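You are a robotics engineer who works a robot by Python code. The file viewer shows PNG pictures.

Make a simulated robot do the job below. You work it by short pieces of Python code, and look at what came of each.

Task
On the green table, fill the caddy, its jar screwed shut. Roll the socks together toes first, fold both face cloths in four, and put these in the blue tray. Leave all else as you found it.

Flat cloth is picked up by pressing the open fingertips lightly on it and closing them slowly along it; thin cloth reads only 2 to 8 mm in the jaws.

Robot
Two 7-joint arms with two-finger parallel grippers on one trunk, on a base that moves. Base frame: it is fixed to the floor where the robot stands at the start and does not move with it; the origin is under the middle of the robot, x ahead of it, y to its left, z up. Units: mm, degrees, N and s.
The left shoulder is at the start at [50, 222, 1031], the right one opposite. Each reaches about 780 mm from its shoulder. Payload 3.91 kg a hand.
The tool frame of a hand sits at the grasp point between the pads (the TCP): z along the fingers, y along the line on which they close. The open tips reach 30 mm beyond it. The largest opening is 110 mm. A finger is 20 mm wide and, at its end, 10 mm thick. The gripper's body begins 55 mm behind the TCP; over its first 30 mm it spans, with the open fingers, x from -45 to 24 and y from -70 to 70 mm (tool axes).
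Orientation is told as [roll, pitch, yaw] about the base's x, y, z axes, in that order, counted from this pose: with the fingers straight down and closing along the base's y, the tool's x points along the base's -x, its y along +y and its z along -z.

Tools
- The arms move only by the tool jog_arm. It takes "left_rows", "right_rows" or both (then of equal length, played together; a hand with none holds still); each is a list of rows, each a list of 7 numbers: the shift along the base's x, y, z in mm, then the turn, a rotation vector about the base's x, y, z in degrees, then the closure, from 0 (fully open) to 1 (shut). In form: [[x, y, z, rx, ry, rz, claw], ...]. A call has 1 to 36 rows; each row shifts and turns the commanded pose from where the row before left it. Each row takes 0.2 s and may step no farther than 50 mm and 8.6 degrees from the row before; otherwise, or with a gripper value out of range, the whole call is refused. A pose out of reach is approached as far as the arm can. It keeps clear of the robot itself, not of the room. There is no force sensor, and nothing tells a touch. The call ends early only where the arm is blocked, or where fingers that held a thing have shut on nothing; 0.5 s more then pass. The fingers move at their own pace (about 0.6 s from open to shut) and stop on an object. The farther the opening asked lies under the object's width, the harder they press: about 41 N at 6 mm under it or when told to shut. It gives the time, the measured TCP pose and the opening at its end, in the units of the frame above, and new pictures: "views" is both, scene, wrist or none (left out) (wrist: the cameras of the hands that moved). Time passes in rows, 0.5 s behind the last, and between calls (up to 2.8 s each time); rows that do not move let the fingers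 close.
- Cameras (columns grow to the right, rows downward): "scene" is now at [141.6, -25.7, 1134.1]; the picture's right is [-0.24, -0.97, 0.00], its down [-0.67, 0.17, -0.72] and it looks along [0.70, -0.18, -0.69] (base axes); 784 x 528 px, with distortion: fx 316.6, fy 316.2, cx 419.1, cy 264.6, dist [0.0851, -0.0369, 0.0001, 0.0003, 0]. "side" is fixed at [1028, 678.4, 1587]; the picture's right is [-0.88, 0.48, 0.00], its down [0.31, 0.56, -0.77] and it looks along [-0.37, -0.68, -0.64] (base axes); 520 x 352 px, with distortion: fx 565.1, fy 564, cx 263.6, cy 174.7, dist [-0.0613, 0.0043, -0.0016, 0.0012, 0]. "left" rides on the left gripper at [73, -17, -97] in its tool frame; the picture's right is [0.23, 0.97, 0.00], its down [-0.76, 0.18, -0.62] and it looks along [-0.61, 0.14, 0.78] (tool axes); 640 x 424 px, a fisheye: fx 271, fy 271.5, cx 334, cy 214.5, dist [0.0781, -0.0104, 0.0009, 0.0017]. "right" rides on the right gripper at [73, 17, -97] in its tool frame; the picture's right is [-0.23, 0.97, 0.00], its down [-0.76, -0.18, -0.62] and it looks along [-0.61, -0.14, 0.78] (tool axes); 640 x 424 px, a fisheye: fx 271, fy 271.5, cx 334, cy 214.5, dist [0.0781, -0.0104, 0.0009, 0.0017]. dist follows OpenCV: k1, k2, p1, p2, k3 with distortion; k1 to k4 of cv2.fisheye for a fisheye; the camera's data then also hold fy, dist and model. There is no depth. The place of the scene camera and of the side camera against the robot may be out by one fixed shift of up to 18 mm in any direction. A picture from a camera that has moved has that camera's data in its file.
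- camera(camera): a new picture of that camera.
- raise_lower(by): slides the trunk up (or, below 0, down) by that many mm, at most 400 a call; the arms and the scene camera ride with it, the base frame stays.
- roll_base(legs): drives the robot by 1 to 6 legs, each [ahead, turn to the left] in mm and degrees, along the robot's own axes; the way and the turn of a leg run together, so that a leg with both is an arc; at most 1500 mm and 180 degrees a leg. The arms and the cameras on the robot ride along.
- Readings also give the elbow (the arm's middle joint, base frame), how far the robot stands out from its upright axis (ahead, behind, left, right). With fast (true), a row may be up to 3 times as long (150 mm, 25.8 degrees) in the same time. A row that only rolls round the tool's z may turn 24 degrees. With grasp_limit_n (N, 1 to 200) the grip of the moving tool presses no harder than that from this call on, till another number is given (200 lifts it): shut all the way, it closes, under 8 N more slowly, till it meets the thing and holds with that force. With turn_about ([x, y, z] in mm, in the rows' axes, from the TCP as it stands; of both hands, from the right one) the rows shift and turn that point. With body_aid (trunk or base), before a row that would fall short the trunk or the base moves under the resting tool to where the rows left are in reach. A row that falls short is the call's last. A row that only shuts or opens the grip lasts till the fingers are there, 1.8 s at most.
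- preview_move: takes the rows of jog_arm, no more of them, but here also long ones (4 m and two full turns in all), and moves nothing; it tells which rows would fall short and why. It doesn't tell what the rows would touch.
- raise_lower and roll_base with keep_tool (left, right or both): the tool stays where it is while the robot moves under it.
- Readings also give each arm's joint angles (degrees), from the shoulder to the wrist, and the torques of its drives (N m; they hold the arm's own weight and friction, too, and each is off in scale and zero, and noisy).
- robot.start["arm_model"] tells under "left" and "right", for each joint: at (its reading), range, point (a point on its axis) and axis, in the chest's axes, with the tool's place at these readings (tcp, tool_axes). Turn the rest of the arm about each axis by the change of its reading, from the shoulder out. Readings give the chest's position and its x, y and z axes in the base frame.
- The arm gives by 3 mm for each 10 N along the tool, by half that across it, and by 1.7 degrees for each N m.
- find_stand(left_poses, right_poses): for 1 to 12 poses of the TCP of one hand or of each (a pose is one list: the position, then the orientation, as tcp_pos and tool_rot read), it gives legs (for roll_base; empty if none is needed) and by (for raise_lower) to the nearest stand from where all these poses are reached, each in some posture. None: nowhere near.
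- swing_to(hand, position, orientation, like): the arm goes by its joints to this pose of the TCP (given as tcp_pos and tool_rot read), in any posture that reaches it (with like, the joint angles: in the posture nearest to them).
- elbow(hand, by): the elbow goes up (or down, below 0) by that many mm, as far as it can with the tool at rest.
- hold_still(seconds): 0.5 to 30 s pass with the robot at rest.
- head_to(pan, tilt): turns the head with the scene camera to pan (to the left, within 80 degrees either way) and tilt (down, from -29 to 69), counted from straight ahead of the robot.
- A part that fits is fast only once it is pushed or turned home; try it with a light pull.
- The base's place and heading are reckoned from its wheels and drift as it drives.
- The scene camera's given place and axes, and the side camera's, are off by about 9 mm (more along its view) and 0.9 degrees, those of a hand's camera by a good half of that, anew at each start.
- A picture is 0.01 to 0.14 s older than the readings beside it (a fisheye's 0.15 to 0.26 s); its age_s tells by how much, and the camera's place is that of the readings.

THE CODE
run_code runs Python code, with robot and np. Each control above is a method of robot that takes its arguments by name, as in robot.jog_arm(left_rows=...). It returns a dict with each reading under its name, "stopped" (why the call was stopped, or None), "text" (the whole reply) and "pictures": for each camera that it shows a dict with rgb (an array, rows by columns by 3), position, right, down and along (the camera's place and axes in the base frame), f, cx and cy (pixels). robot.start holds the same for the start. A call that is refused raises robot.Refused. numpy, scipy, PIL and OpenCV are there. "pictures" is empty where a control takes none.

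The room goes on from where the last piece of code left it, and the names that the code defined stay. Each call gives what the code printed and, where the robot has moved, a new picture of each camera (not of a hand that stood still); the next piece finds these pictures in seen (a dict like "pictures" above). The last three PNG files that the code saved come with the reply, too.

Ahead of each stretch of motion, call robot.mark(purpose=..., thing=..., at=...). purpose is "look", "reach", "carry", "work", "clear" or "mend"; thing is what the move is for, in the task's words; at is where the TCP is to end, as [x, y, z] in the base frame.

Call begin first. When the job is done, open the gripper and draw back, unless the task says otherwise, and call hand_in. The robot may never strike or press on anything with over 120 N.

Request:
begin()

```text
The code runs in /workdir/runs/start0.
time: 0.0
left_tcp_pos: [438.6, 112.3, 1019.2]
left_tool_rot: [0.0, 0.0, 0.1]
left_opening: 109.8
left_joint angles: [120.9, 29.4, -98.6, 90.2, -63.2, 96.8, -119.5]
left_joint torques: [10.19, -0.28, 7.59, -3.31, 0.01, 0.09, -0.03]
left_elbow: [282.0, 351.0, 1166.0]
right_tcp_pos: [334.7, -224.9, 1027.7]
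right_tool_rot: [0.0, -0.1, -0.1]
right_opening: 109.8
right_joint angles: [-20.4, 131.8, 45.2, 117.0, -47.9, 86.5, -130.3]
right_joint torques: [6.1, 4.67, 3.76, -2.94, 0.04, 0.03, -0.06]
right_elbow: [136.0, -435.0, 1222.0]
trunk travel left (down, up): [-273.0, 210.0]
robot x, y, heading: [3.4, 0.2, 0.3]
stands out: [480.0, 290.0, 420.0, 510.0]
chest position: [0.0, -0.0, 1030.6]
chest axes: [[1.0, 0.0, 0.0], [0.0, 1.0, 0.0], [0.0, 0.0, 1.0]]
head pan, tilt: [-14.2, 43.5]
at 0 s; pictures: scene, right, left, side
```

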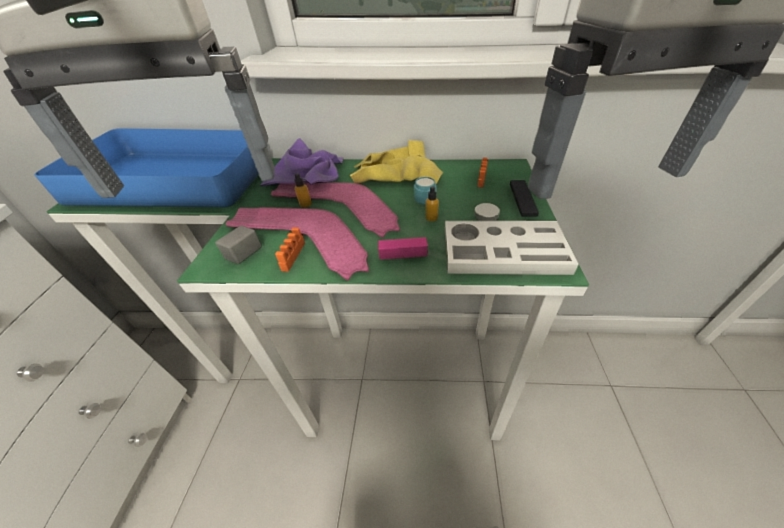

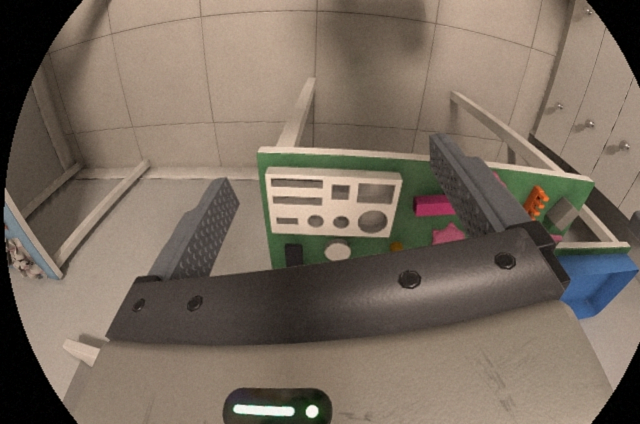

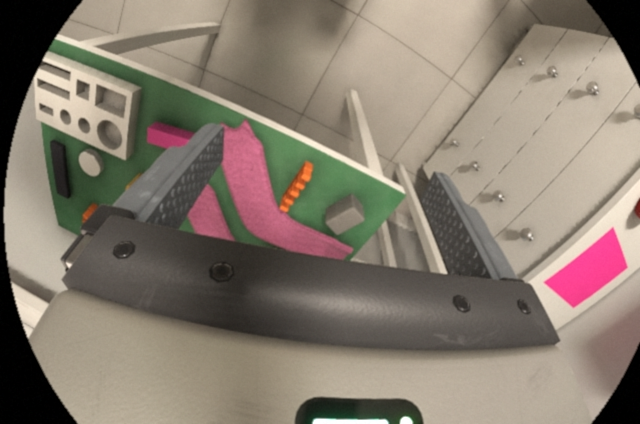

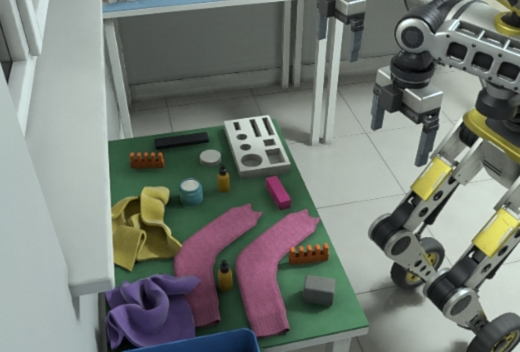

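```python
import cv2, json
from PIL import Image
print(robot.start.keys())
for k,p in robot.start['pictures'].items():
    print(k,{a:(b if a!='rgb' else b.shape) for a,b in p.items()})
print(robot.start['arm_model'])
def save(img,name):
    Image.fromarray(np.ascontiguousarray(img)).save(name)
def crop(p,box,s,name=None):
    im=p['rgb'] if isinstance(p,dict) else p
    x0,y0,x1,y1=box
    c=cv2.resize(im[y0:y1,x0:x1],None,fx=s,fy=s,interpolation=cv2.INTER_CUBIC)
    if name: save(c,name)
    return c
P0=robot.start['pictures']
crop(P0['scene'],(160,120,600,310),3.5,'a.png')
crop(P0['side'],(90,100,380,352),4,'b.png')
crop(P0['right'],(250,135,640,300),4,'c.png')
```

```text
dict_keys(['stopped', 'text', 'time', 'left_tcp_pos', 'left_tool_rot', 'left_opening', 'left_joint angles', 'left_joint torques', 'left_elbow', 'right_tcp_pos', 'right_tool_rot', 'right_opening', 'right_joint angles', 'right_joint torques', 'right_elbow', 'trunk travel left (down, up)', 'robot x, y, heading', 'stands out', 'chest position', 'chest axes', 'head pan, tilt', 'pictures', 'arm_model'])
scene {'position': array([ 141.6,  -25.7, 1134.1]), 'right': array([-0.245 , -0.9695,  0.    ]), 'down': array([-0.6678,  0.1688, -0.725 ]), 'along': array([ 0.7029, -0.1776, -0.6888]), 'f': 316.6, 'cx': 419.1, 'cy': 264.6, 'fy': 316.2, 'dist': array([ 0.0851, -0.0369,  0.0001,  0.0003,  0.    ]), 'model': 'radial', 'age_s': 0.038, 'rgb': (528, 784, 3)}
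right {'position': array([ 262.1, -207.3, 1125.2]), 'right': array([ 0.2282,  0.9736, -0.0013]), 'down': array([ 0.7613, -0.1777,  0.6237]), 'along': array([ 0.607 , -0.1433, -0.7816]), 'f': 271.0, 'cx': 334.0, 'cy': 214.5, 'fy': 271.5, 'dist': array([ 0.0781, -0.0104,  0.0009,  0.0017]), 'model': 'fisheye', 'age_s': 0.251, 'rgb': (424, 640, 3)}
left {'position': array([ 365.8,   94.9, 1117. ]), 'right': array([-2.291e-01,  9.734e-01, -2.000e-04]), 'down': array([0.7629, 0.1796, 0.621 ]), 'along': array([ 0.6046,  0.1421, -0.7838]), 'f': 271.0, 'cx': 334.0, 'cy': 214.5, 'fy': 271.5, 'dist': array([ 0.0781, -0.0104,  0.0009,  0.0017]), 'model': 'fisheye', 'age_s': 0.258, 'rgb': (424, 640, 3)}
side {'position': array([1028. ,  678.4, 1587. ]), 'right': array([-0.8766,  0.4813,  0.    ]), 'down': array([ 0.3068,  0.5588, -0.7704]), 'along': array([-0.3708, -0.6753, -0.6375]), 'f': 565.1, 'cx': 263.6, 'cy': 174.7, 'fy': 564.0, 'dist': array([-0.0613,  0.0043, -0.0016,  0.0012,  0.    ]), 'model': 'radial', 'age_s': 0.047, 'rgb': (352, 520, 3)}
{'left': {'at': [120.88, 29.41, -98.63, 90.25, -63.19, 96.82, -119.55], 'range': [[-66.0, 170.0], [-23.0, 147.0], [-147.0, 147.0], [2.0, 144.0], [-164.0, 164.0], [-115.0, 115.0], [-172.0, 172.0]], 'point': [[50.0, 157.8, 0.0], [50.0, 222.2, 0.0], [116.7, 266.1, 39.9], [282.4, 351.2, 135.5], [342.6, 281.4, 155.3], [438.6, 112.3, 178.5], [438.6, 112.3, 123.5]], 'axis': [[0.0, -1.0, 0.0], [-0.5132, 0.0, 0.8582], [-0.7476, -0.4911, -0.4471], [0.4442, 0.1307, -0.8864], [-0.4905, 0.8633, -0.1185], [0.8695, 0.494, -0.0002], [0.0003, -0.0001, 1.0]], 'slides': [False, False, False, False, False, False, False], 'tcp': [438.6, 112.3, -11.5], 'tool_axes': [[-1.0, -0.001, 0.0003], [-0.001, 1.0, 0.0001], [-0.0003, 0.0001, -1.0]]}, 'right': {'at': [-20.36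, 131.81, 45.18, 116.99, -47.92, 86.46, -130.32], 'range': [[-66.0, 170.0], [-23.0, 147.0], [-147.0, 147.0], [2.0, 144.0], [-164.0, 164.0], [-115.0, 115.0], [-172.0, 172.0]], 'point': [[50.0, -157.8, 0.0], [50.0, -222.2, 0.0], [70.7, -288.8, 55.8], [135.9, -434.6, 191.0], [207.4, -373.6, 198.9], [334.2, -224.8, 187.0], [334.4, -224.9, 132.0]], 'axis': [[0.0, -1.0, 0.0], [-0.9375, 0.0, 0.3479], [0.2319, -0.7454, 0.625], [-0.4822, 0.4699, 0.7393], [0.6476, 0.7596, -0.0604], [-0.7611, 0.6487, -0.0022], [0.0025, -0.0005, -1.0]], 'slides': [False, False, False, False, False, False, False], 'tcp': [334.7, -224.9, -3.0], 'tool_axes': [[-1.0, 0.0021, -0.0025], [0.0021, 1.0, -0.0005], [0.0025, -0.0005, -1.0]]}}
at 0 s; pictures: a.png, b.png, c.png
```

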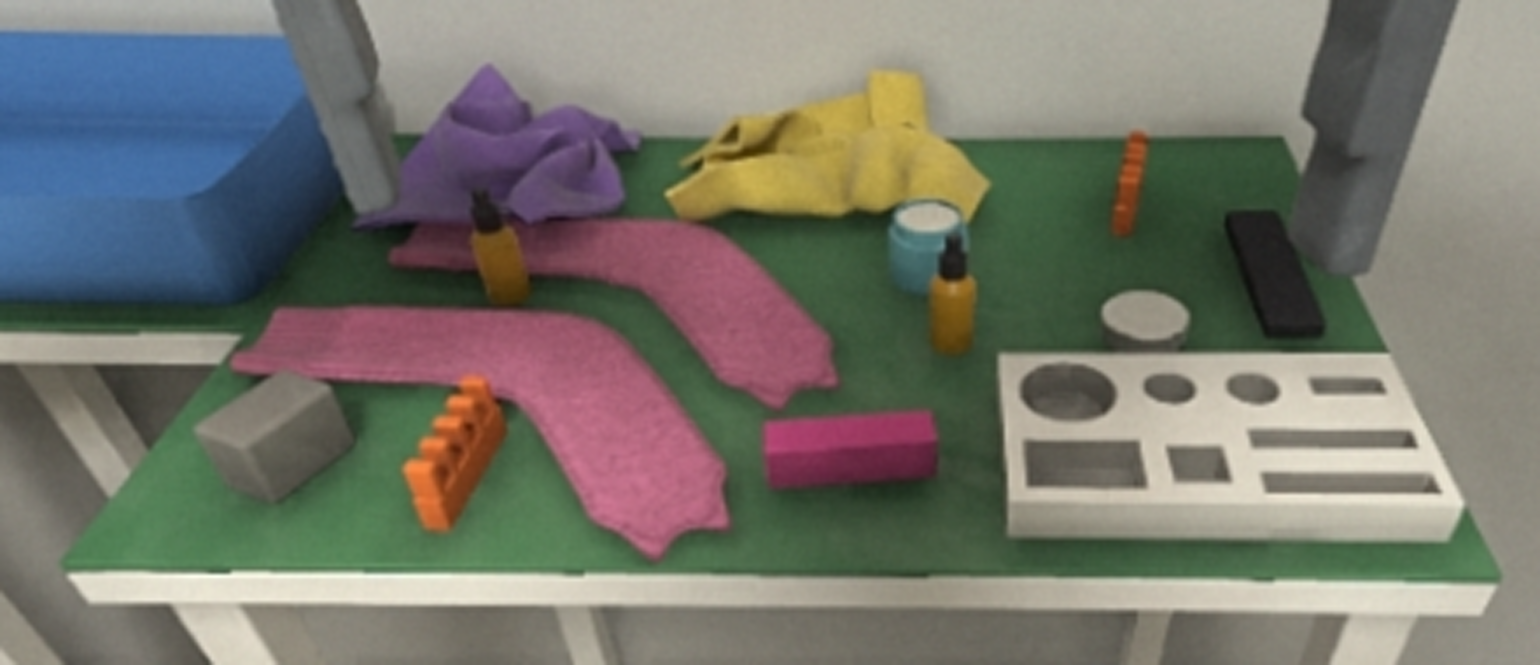

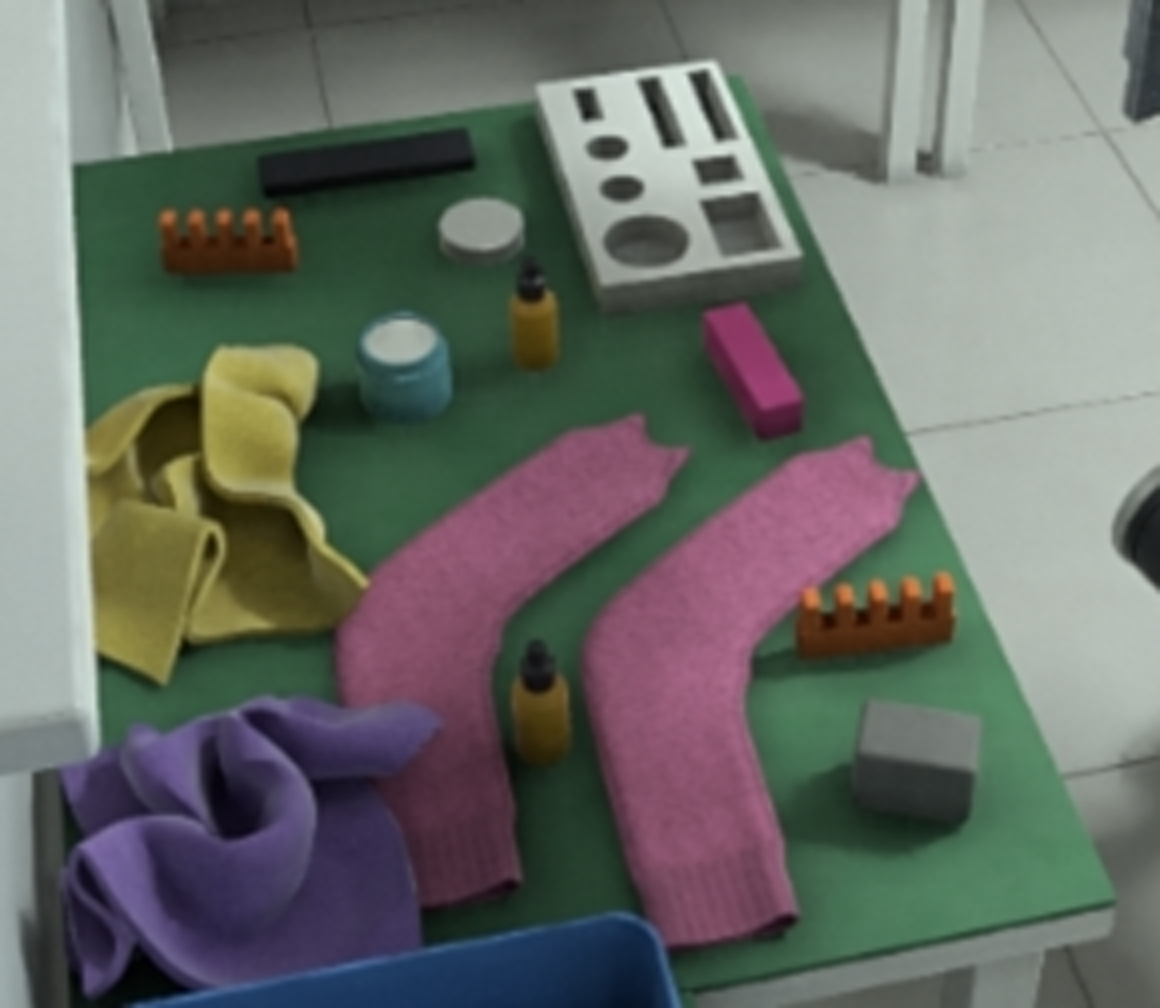

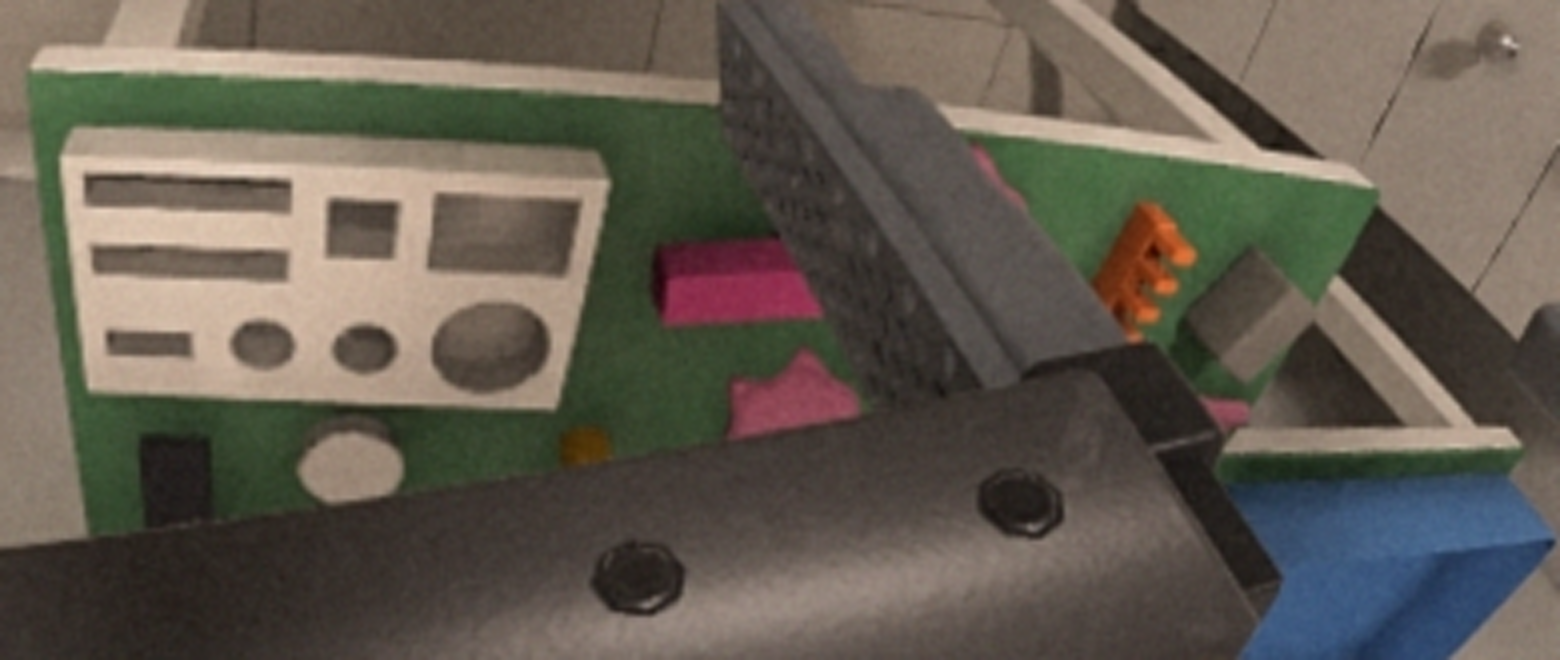

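```python
from scipy.spatial.transform import Rotation as Rot
from scipy.optimize import least_squares
def Kd(p):
    K=np.array([[p['f'],0,p['cx']],[0,p.get('fy',p['f']),p['cy']],[0,0,1.]])
    return K,np.array(p['dist'],float)
def Rc(p): return np.array([p['right'],p['down'],p['along']]).T
def ray(p,uv):
    K,d=Kd(p); uv=np.array(uv,float).reshape(-1,1,2)
    if p['model']=='fisheye':
        xy=(uv.reshape(-1,2)-[K[0,2],K[1,2]])/[K[0,0],K[1,1]]
        td=np.linalg.norm(xy,axis=1); t=td.copy()
        for i in range(15):
            f=t*(1+d[0]*t**2+d[1]*t**4+d[2]*t**6+d[3]*t**8)-td
            t-=f/(1+3*d[0]*t**2+5*d[1]*t**4+7*d[2]*t**6+9*d[3]*t**8)
        v=np.c_[xy/np.maximum(td,1e-9)[:,None]*np.sin(t)[:,None],np.cos(t)]
    else:
        n=cv2.undistortPoints(uv,K,d).reshape(-1,2)
        v=np.c_[n,np.ones(len(n))]
    v=v@Rc(p).T
    return v/np.linalg.norm(v,axis=1)[:,None]
def proj(p,X):
    K,d=Kd(p); X=np.array(X,float).reshape(-1,3)
    c=(X-p['position'])@Rc(p)
    if p['model']=='fisheye':
        r=np.linalg.norm(c[:,:2],axis=1); t=np.arctan2(r,c[:,2])
        td=t*(1+d[0]*t**2+d[1]*t**4+d[2]*t**6+d[3]*t**8)
        xy=c[:,:2]/np.maximum(r,1e-9)[:,None]*td[:,None]
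    else:
        x=c[:,0]/c[:,2];y=c[:,1]/c[:,2];r2=x*x+y*y
        k=1+d[0]*r2+d[1]*r2**2+d[4]*r2**3
        xy=np.c_[x*k+2*d[2]*x*y+d[3]*(r2+2*x*x), y*k+d[2]*(r2+2*y*y)+2*d[3]*x*y]
    return xy*[K[0,0],K[1,1]]+[K[0,2],K[1,2]]
def onz(p,uv,z):
    v=ray(p,uv); t=(z-p['position'][2])/v[:,2]
    return p['position']+v*t[:,None]
def tri(obs):
    A=np.zeros((3,3));b=np.zeros(3)
    for p,uv in obs:
        v=ray(p,uv)[0];M=np.eye(3)-np.outer(v,v);A+=M;b+=M@p['position']
    X=np.linalg.solve(A,b)
    return X,[np.round(proj(p,X)[0]-uv,1).tolist() for p,uv in obs]
np.set_printoptions(precision=1,suppress=True,linewidth=160)
A=lambda x,y:(160+(x+.5)/3.5-.5,120+(y+.5)/3.5-.5)
B=lambda x,y:(90+(x+.5)/4-.5,100+(y+.5)/4-.5)
C=lambda x,y:(250+(x+.5)/4-.5,135+(y+.5)/4-.5)
S,D,Rr,L=P0['scene'],P0['side'],P0['right'],P0['left']
crop(L,(20,25,420,275),4,'a.png')
pts={'tFL':[(S,A(65,571)),(D,B(1114,899)),(Rr,C(1379,190))],
'tFR':[(S,A(1501,579)),(D,B(738,74)),(Rr,C(29,71))],
'cFL':[(S,A(1008,503)),(D,B(801,254)),(Rr,C(610,181))],
'cFR':[(S,A(1464,506)),(D,B(716,60)),(Rr,C(62,155))],
'cBL':[(S,A(998,353)),(D,B(599,289)),(Rr,C(556,409))],
'cBR':[(S,A(1388,354)),(D,B(536,84)),(Rr,C(89,391))],
'lid':[(S,A(1145,317)),(D,B(481,225)),(Rr,C(351,468))],
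'jar':[(S,A(928,216)),(D,B(401,340))],
'b1':[(S,A(953,238)),(D,B(532,263))],
'b2':[(S,A(480,192)),(D,B(537,647))],
}
for k,o in pts.items(): print(k,*tri(o))
```

```text
tFL [581.4 254.8 761. ] [[-0.0, -2.8], [3.2, 0.6], [-2.2, -0.4]]
tFR [ 411.2 -368.8  762.1] [[0.8, -0.2], [3.7, 3.0], [-3.8, 6.5]]
cFL [ 488.7 -162.1  789.1] [[1.0, -1.7], [3.9, 2.5], [-3.1, 4.1]]
cFR [ 435.5 -357.7  787.6] [[1.0, -0.3], [3.2, 2.9], [-3.3, 5.9]]
cBL [ 603.  -193.2  785.9] [[0.7, -0.7], [3.1, 2.7], [-2.3, 3.6]]
cBR [ 548.2 -390.   786.3] [[1.2, -0.2], [2.5, 3.1], [-2.2, 4.5]]
lid [ 631.6 -291.6  773.5] [[0.9, -0.6], [2.7, 3.0], [-2.0, 3.5]]
jar [ 726.7 -189.3  804.2] [[1.6, -2.1], [1.3, 2.2]]
b1 [ 651.5 -182.7  832.3] [[1.8, -2.3], [1.3, 2.2]]
b2 [765.   60.9 829.9] [[1.8, -2.0], [2.1, 2.2]]
at 0 s; pictures: a.png
```

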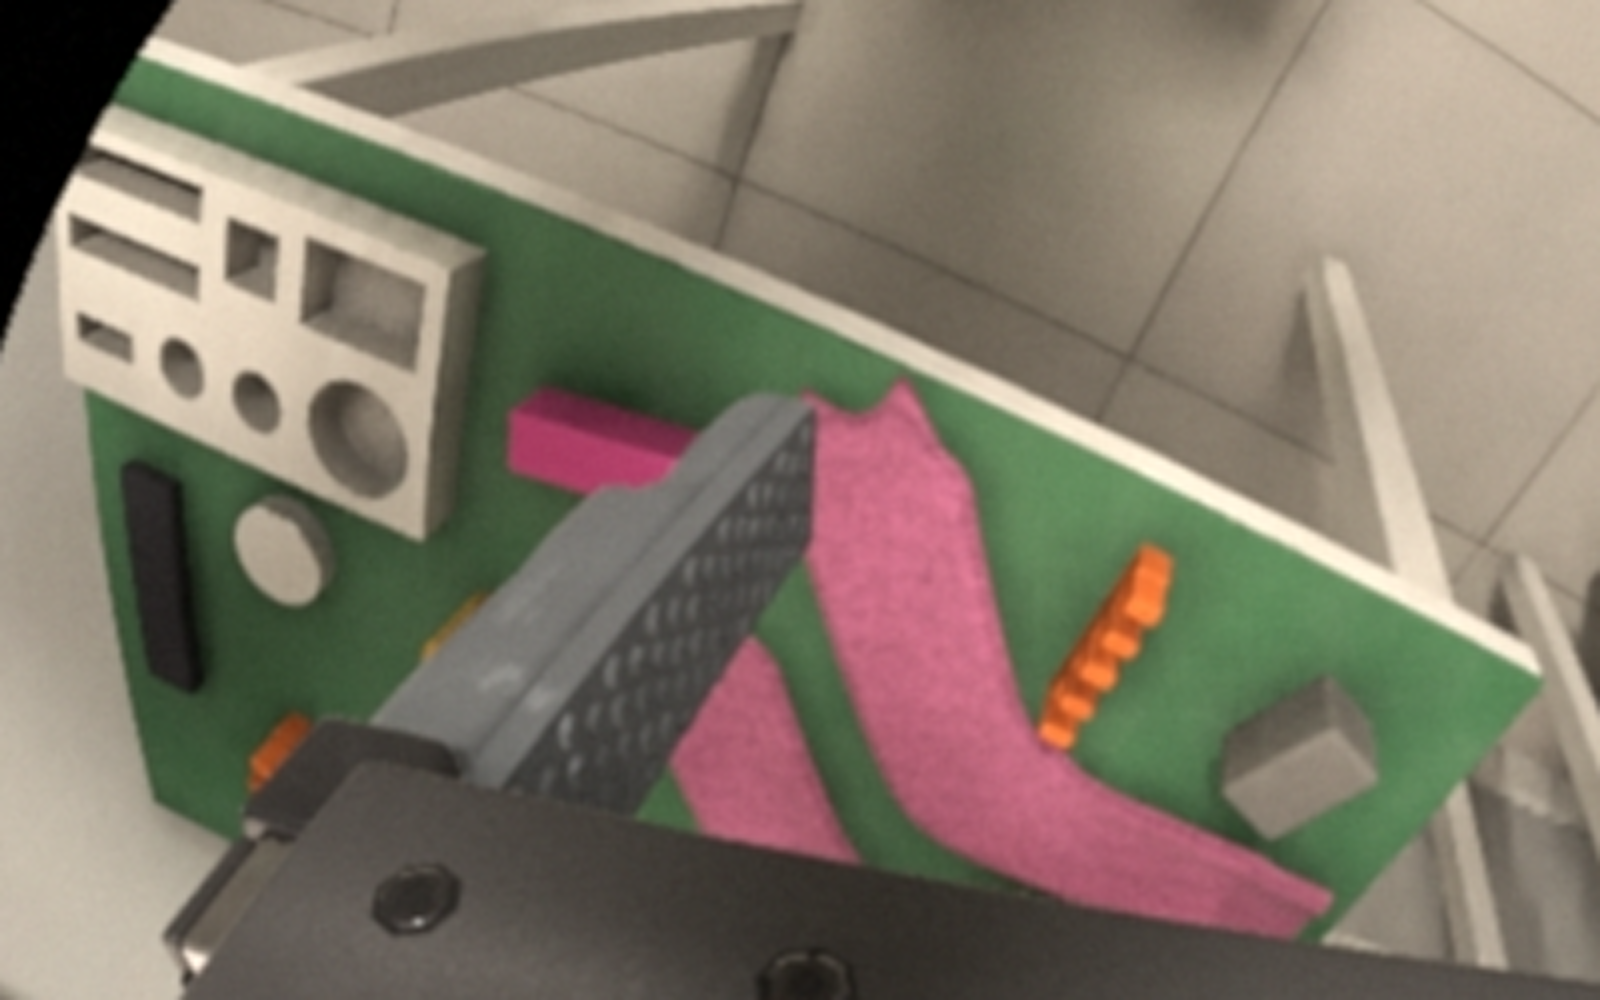

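```python
import time
crop(S,(0,0,400,330),4,'a.png')
crop(D,(0,0,520,352),3,'b.png')
crop(S,(384,0,784,330),4,'c.png')
import os; print(os.cpu_count())
```

```text
2
at 0 s; pictures: a.png, b.png, c.png
```

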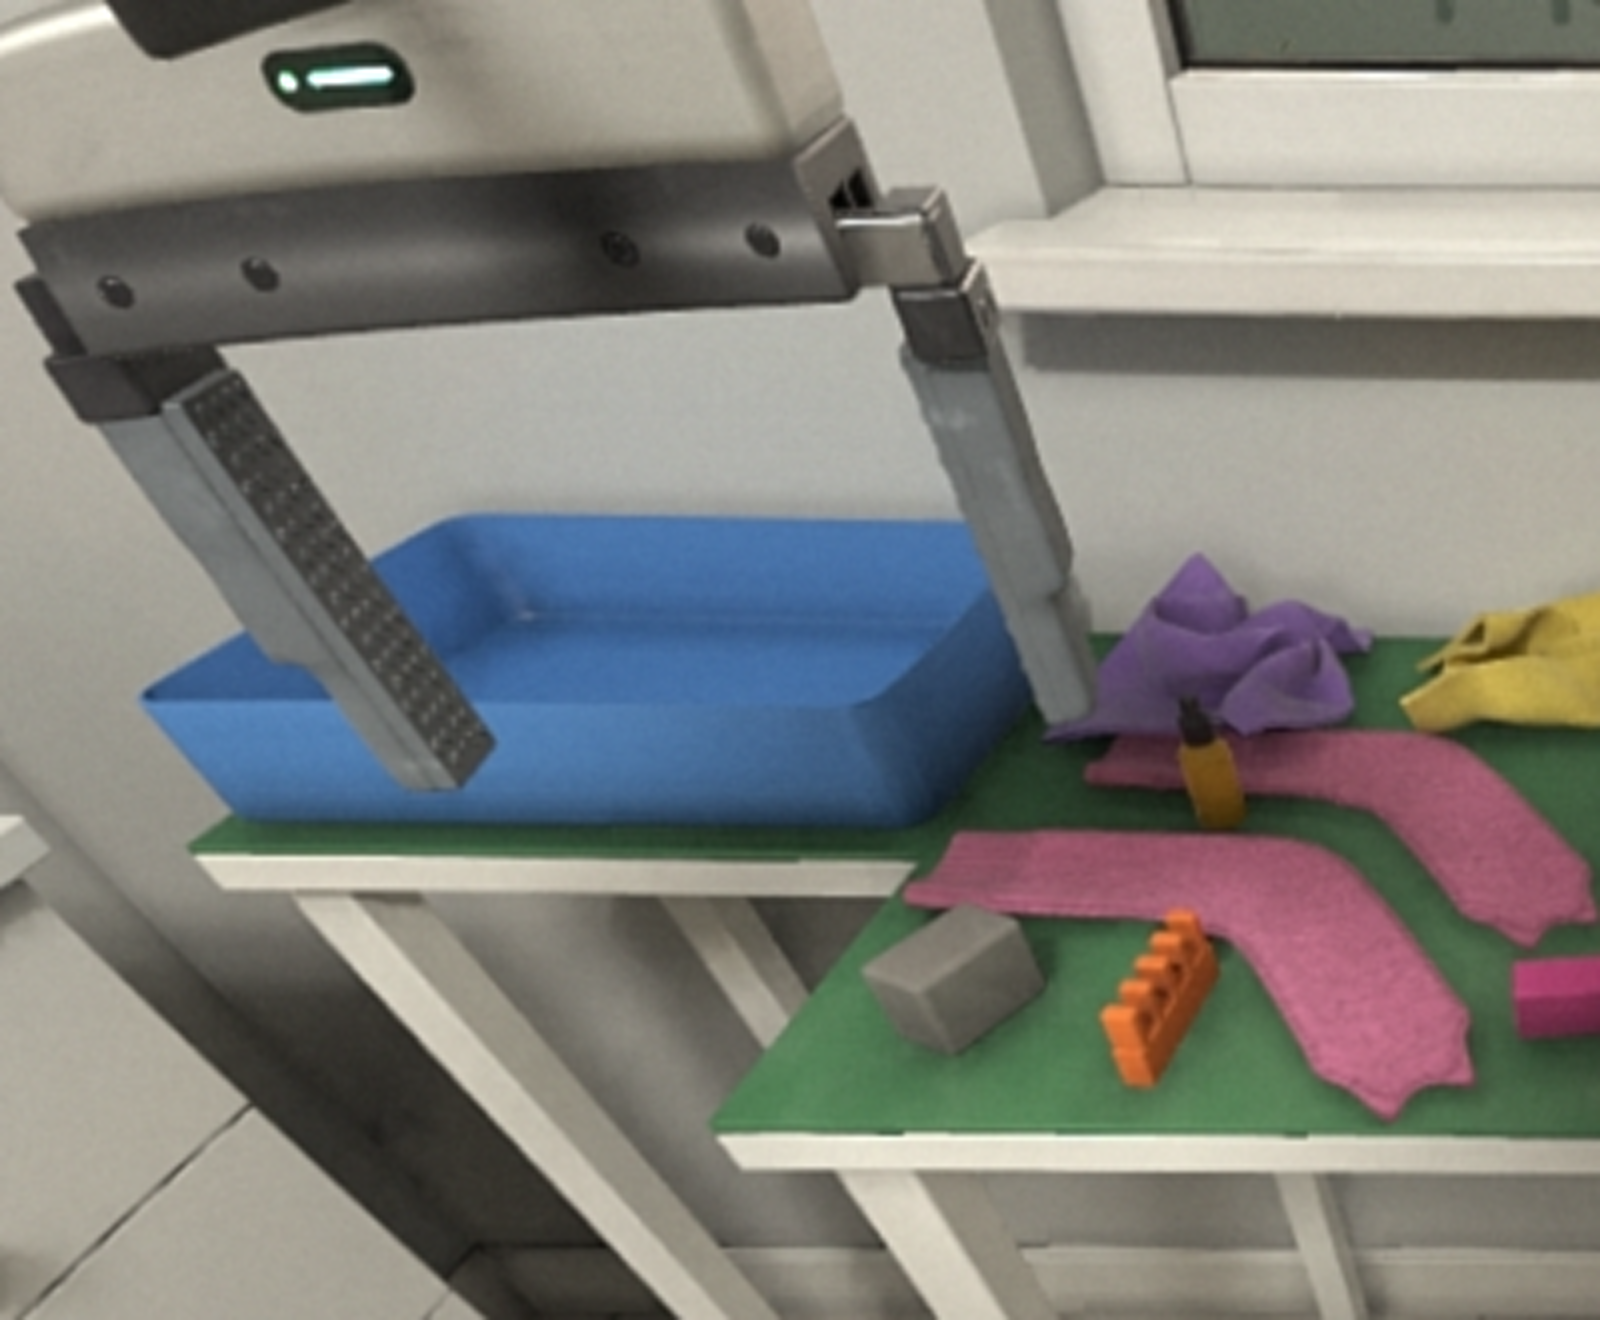

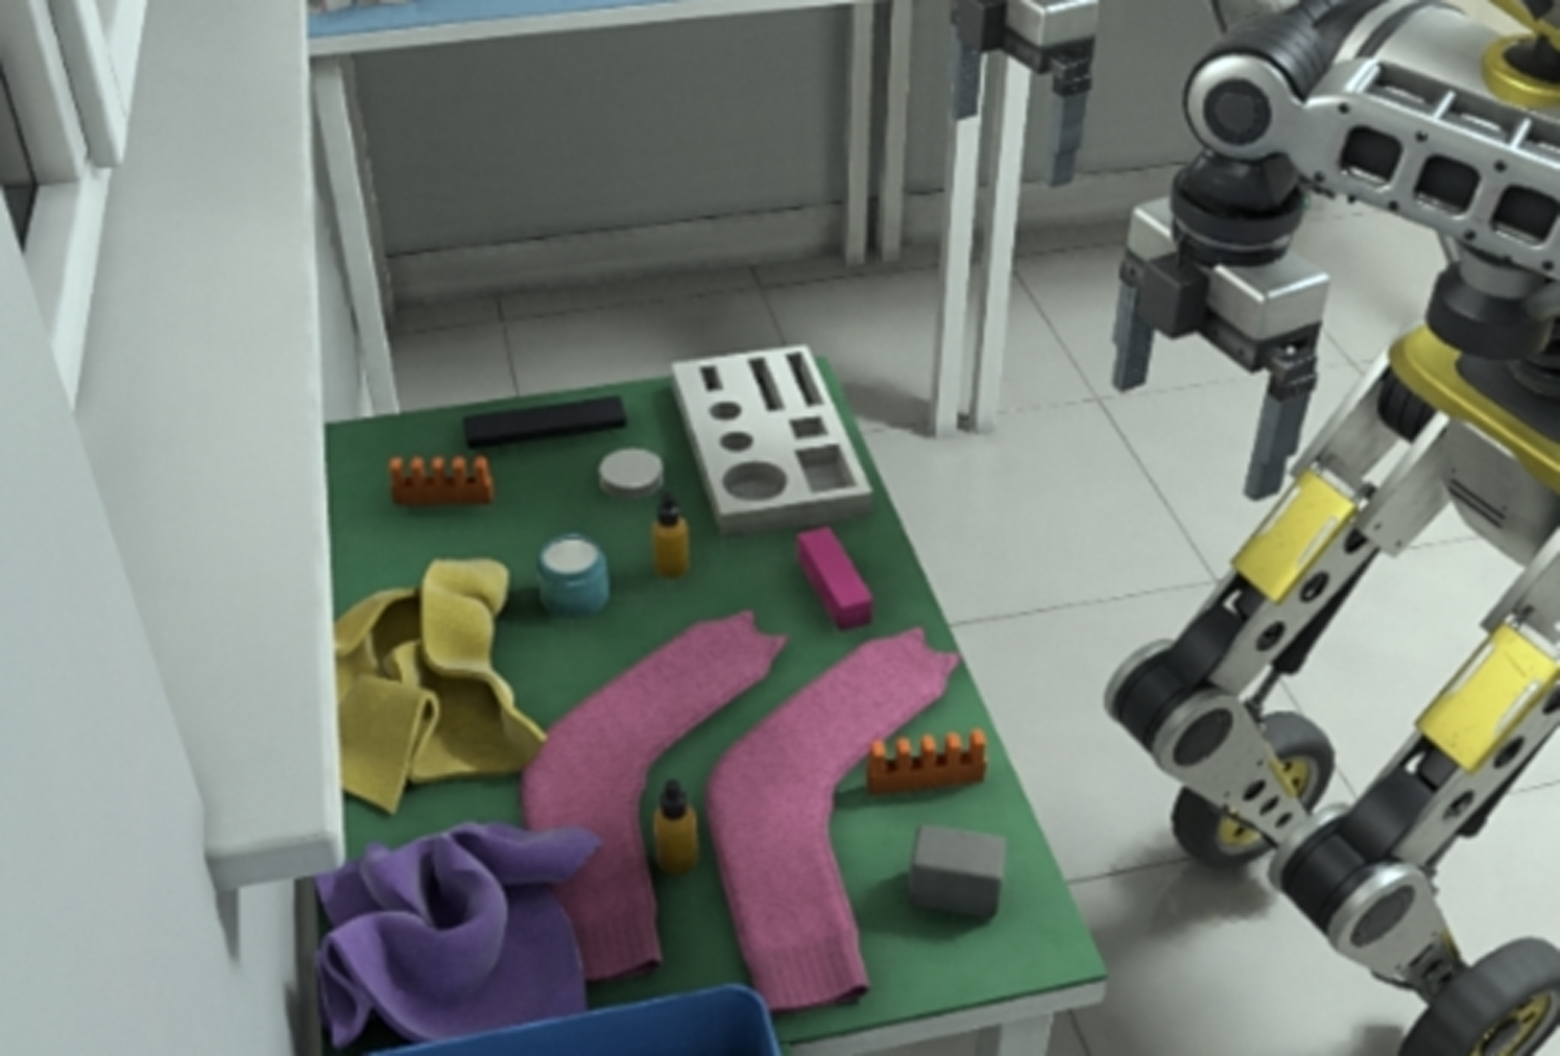

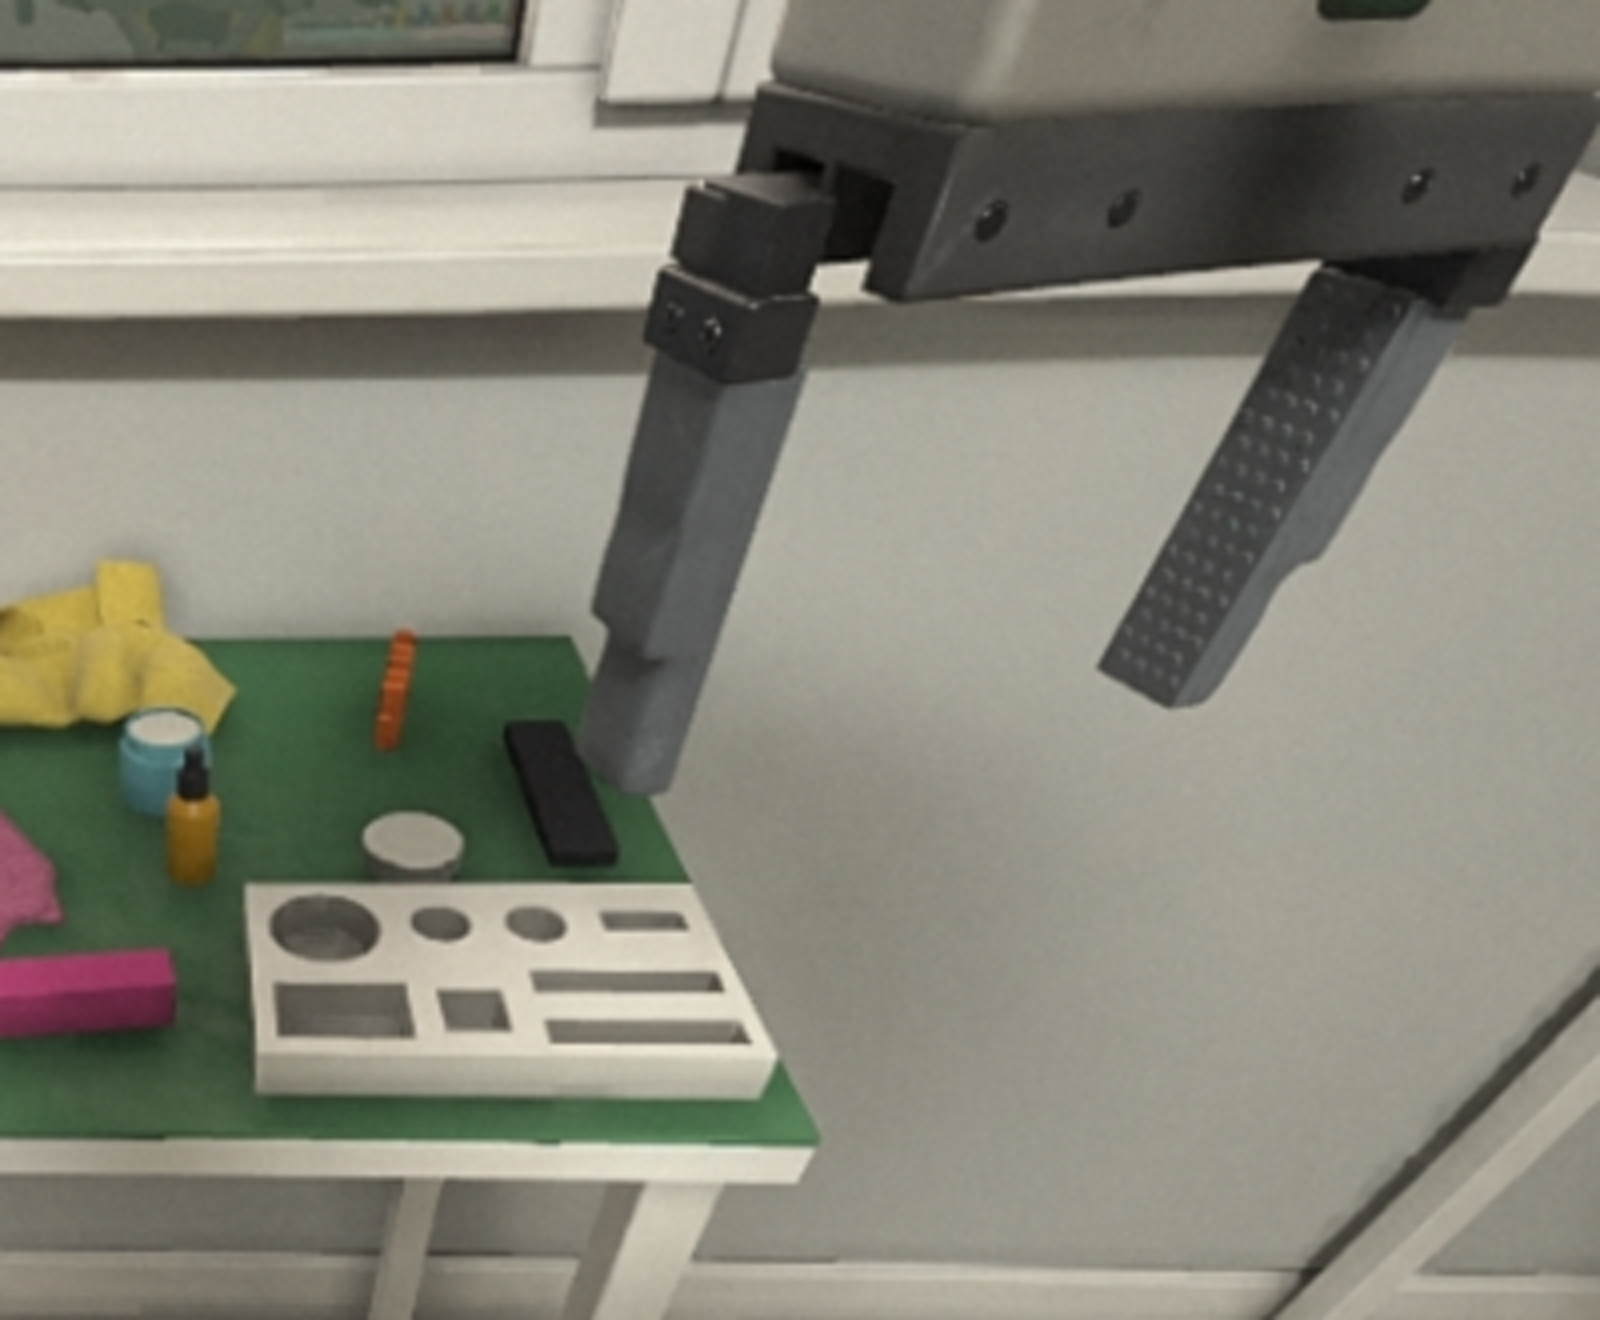

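```python
th=np.radians(-15.2)
nT=np.array([np.cos(th),np.sin(th),0]);tT=np.array([-np.sin(th),np.cos(th),0])
def UV(X):
    X=np.array(X,float).reshape(-1,3); return np.c_[X@nT,X@tT,X[:,2]]
a=lambda x,y:((x+.5)/4-.5,(y+.5)/4-.5)
b=lambda x,y:((x+.5)/3-.5,(y+.5)/3-.5)
c=lambda x,y:(384+(x+.5)/4-.5,(y+.5)/4-.5)
print('BR',UV(onz(S,c(570,636),761)),'FR',UV(onz(S,c(820,1140),761)),'FL',UV(onz(S,a(713,1128),761)))
print('side FL',UV(onz(S,a(190,850),761)),UV(onz(S,a(918,860),761)))
print('tray bottom',UV(onz(S,[a(240,820),a(910,828)],761)))
for z in (820,840,860): print('tray rim',z,UV(onz(S,[a(142,698),a(870,705),a(460,514)],z)))
X,e=tri([(S,a(870,705)),(D,b(752,990))]);print('tray corner',UV(X),e)
X,e=tri([(S,a(975,250)),(D,b(335,835))]);print('sill',UV(X),e)
X,e=tri([(S,a(995,305)),(D,b(340,868))]);print('sill low',UV(X),e)
# robot knees: assume y=+-130
for nm,uv in dict(kneeR=b(1108,700),kneeL=b(1272,865),hip=b(1392,350),kneeLc=b(1380,915),kneeRc=b(1200,740),wheelR=b(1255,800)).items():
    v=ray(D,uv)[0]
    print(nm,[np.round(D['position']+v*(y-D['position'][1])/v[1]) for y in (-200,-130,0,130,200)])
```

```text
BR [[ 937.7 -249.2  761. ]] FR [[ 495. -248.  761.]] FL [[490.6 396.7 761. ]]
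side FL [[672.7 751.1 761. ]] [[673.9 400.1 761. ]]
tray bottom [[699.  747.4 761. ]
 [702.  416.4 761. ]]
tray rim 820 [[715.3 765.9 820. ]
 [719.5 418.3 820. ]
 [942.5 766.  820. ]]
tray rim 840 [[678.9 717.9 840. ]
 [682.8 392.5 840. ]
 [891.6 718.  840. ]]
tray rim 860 [[642.5 669.9 860. ]
 [646.2 366.6 860. ]
 [840.7 670.  860. ]]
tray corner [[708.4 406.9 828.4]] [[1.4, -1.0], [1.6, 1.2]]
sill [[900.2 378.6 974.7]] [[0.6, -0.9], [0.9, 1.2]]
sill low [[901.9 378.5 950.5]] [[0.7, -0.9], [1.0, 1.3]]
kneeR [array([ 190., -200.,  392.]), array([ 257., -130.,  487.]), array([381.,   0., 664.]), array([505., 130., 841.]), array([572., 200., 936.])]
kneeL [array([-127., -200.,  -54.]), array([ -35., -130.,   77.]), array([136.,   0., 320.]), array([307., 130., 563.]), array([399., 200., 693.])]
hip [array([ -90., -200.,  716.]), array([  -1., -130.,  785.]), array([165.,   0., 914.]), array([ 330.,  130., 1043.]), array([ 419.,  200., 1112.])]
kneeLc [array([-388., -200., -320.]), array([-275., -130., -168.]), array([-65.,   0., 114.]), array([144., 130., 396.]), array([257., 200., 548.])]
kneeRc [array([  49., -200.,  261.]), array([ 127., -130.,  367.]), array([272.,   0., 563.]), array([417., 130., 759.]), array([495., 200., 865.])]
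wheelR [array([ -64., -200.,  102.]), array([  23., -130.,  220.]), array([185.,   0., 440.]), array([346., 130., 660.]), array([433., 200., 778.])]
at 0 s; pictures: none, as the robot has not moved
```

```python
print('dresser floor corner',UV(onz(S,[(190,397),(95,520)],0)))
tgt=265*nT+85*tT
print(tgt)
robot.mark(purpose="reach",thing="the caddy's things on the green table",at=[700,10,1019])
r=robot.roll_base(legs=[[278,5],[0,-20.2]])
print(r['text'])
r=robot.head_to(pan=0,tilt=54)
print(r['text'])
```

```text
dresser floor corner [[646.4 826.7   0. ]
 [301.1 906.4   0. ]]
[278.   12.5   0. ]
time: 3.2
left_tcp_pos: [728.8, 7.2, 1019.0]
left_tool_rot: [0.0, 0.0, -15.0]
left_opening: 109.8
left_joint angles: [120.9, 29.4, -98.6, 90.3, -63.2, 96.8, -119.5]
left_joint torques: [10.6, 0.12, 7.58, -2.88, 0.01, 0.02, 0.01]
left_elbow: [640.0, 278.0, 1166.0]
right_tcp_pos: [541.4, -291.0, 1027.8]
right_tool_rot: [0.0, -0.1, -15.1]
right_opening: 109.8
right_joint angles: [-20.3, 131.9, 45.2, 117.0, -47.8, 86.4, -130.3]
right_joint torques: [5.55, 5.07, 3.86, -3.25, 0.07, 0.07, -0.04]
right_elbow: [295.0, -443.0, 1222.0]
trunk travel left (down, up): [-273.0, 210.0]
robot x, y, heading: [275.9, 13.3, -15.2]
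stands out: [480.0, 290.0, 420.0, 510.0]
chest position: [276.5, 12.3, 1030.6]
chest axes: [[0.9659, -0.2589, -0.0001], [0.2589, 0.9659, -0.0001], [0.0001, 0.0001, 1.0]]
head pan, tilt: [-14.2, 43.5]
time: 4.3
left_tcp_pos: [728.7, 6.8, 1019.1]
left_tool_rot: [0.0, 0.0, -15.0]
left_opening: 109.8
left_joint angles: [120.9, 29.4, -98.6, 90.3, -63.2, 96.8, -119.5]
left_joint torques: [10.45, -0.35, 7.67, -3.35, 0.05, 0.11, -0.05]
left_elbow: [640.0, 278.0, 1166.0]
right_tcp_pos: [541.2, -291.3, 1027.9]
right_tool_rot: [0.0, -0.1, -15.1]
right_opening: 109.8
right_joint angles: [-20.3, 131.9, 45.2, 117.0, -47.8, 86.4, -130.3]
right_joint torques: [6.04, 4.59, 3.85, -3.03, 0.04, 0.05, -0.06]
right_elbow: [295.0, -443.0, 1222.0]
trunk travel left (down, up): [-273.0, 210.0]
robot x, y, heading: [275.9, 13.3, -15.2]
stands out: [480.0, 290.0, 420.0, 510.0]
chest position: [276.4, 12.2, 1030.6]
chest axes: [[0.9658, -0.2594, 0.0], [0.2594, 0.9658, 0.0], [0.0, 0.0, 1.0]]
head pan, tilt: [0.0, 54.0]
at 4 s; pictures: scene, right, left, side
```

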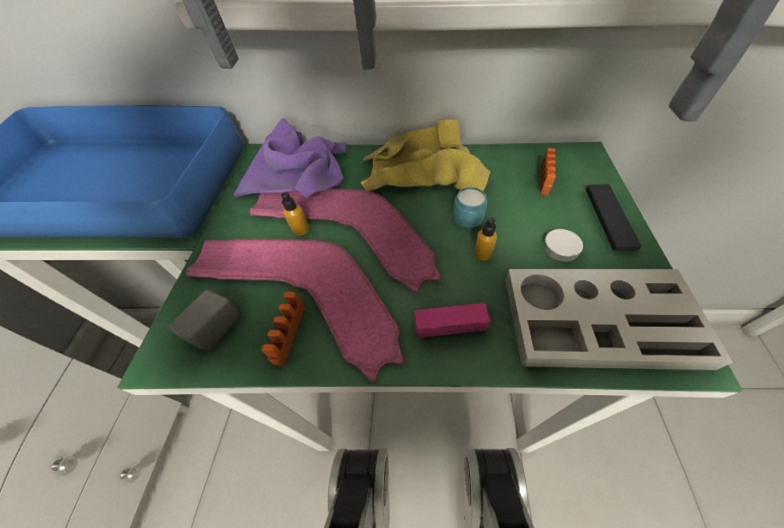

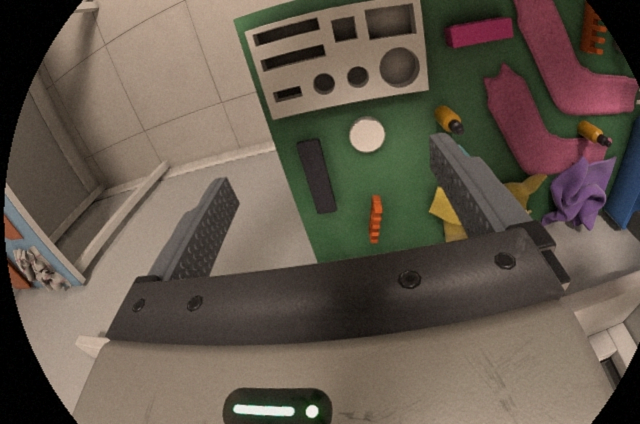

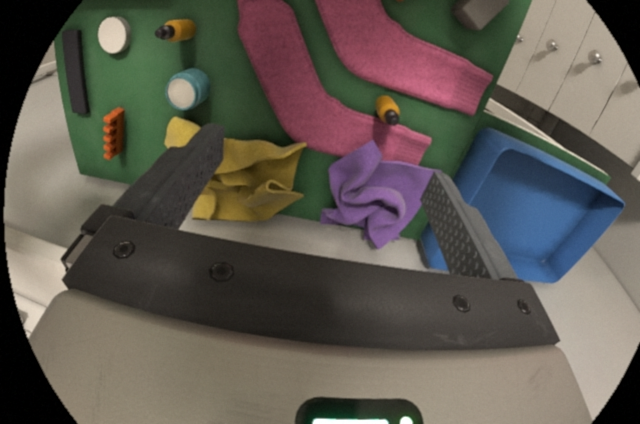

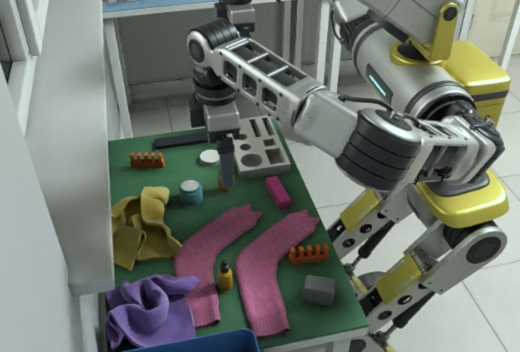

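```python
RT=np.array([nT,tT,[0,0,1.]])   # base -> table frame
def toT(p):
    q=dict(p)
    for k in ('position','right','down','along'): q[k]=RT@np.array(p[k],float)
    return q
def grab(cam,n=4):
    ps=[robot.camera(camera=cam) for i in range(n)]
    ims=[x['pictures'][cam]['rgb'].astype(np.float32) for x in ps]
    p=toT(ps[-1]['pictures'][cam]); p['rgb']=np.clip(np.mean(ims,0)+.5,0,255).astype(np.uint8); p['cam']=cam
    p['reading']={k:v for k,v in ps[-1].items() if k!='pictures'}
    return p
V0={k:dict(toT(p),cam=k) for k,p in P0.items()}
V1={k:grab(k,6) for k in ('scene','left','right','side')}
print(V1['scene']['reading'])
def zoom(p,box,s,name=None,gamma=1.0,grid=10,pts=None):
    im=p['rgb']; x0,y0,x1,y1=box
    c=cv2.resize(im[y0:y1,x0:x1],None,fx=s,fy=s,interpolation=cv2.INTER_CUBIC)
    if gamma!=1: c=(255*(c/255.)**gamma).astype(np.uint8)
    c=np.ascontiguousarray(c)
    if pts is not None:
        for q in np.array(pts).reshape(-1,2):
            x=(q[0]-x0+.5)*s-.5;y=(q[1]-y0+.5)*s-.5
            if abs(x)<1e4 and abs(y)<1e4: cv2.circle(c,(int(round(x)),int(round(y))),2,(255,0,0),-1)
    if name: save(c,name)
    return c
def Z(box,s): return lambda x,y:(box[0]+(x+.5)/s-.5,box[1]+(y+.5)/s-.5)
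zoom(V1['scene'],(440,130,750,400),5,'a.png',.8)
zoom(V1['right'],(220,0,530,270),5,'b.png',.8)
zoom(V1['left'],(40,0,350,270),5,'c.png',.8);
```

```text
{'stopped': None, 'text': 'taken', 'taken': ''}
at 4 s; pictures: a.png, b.png, c.png
```

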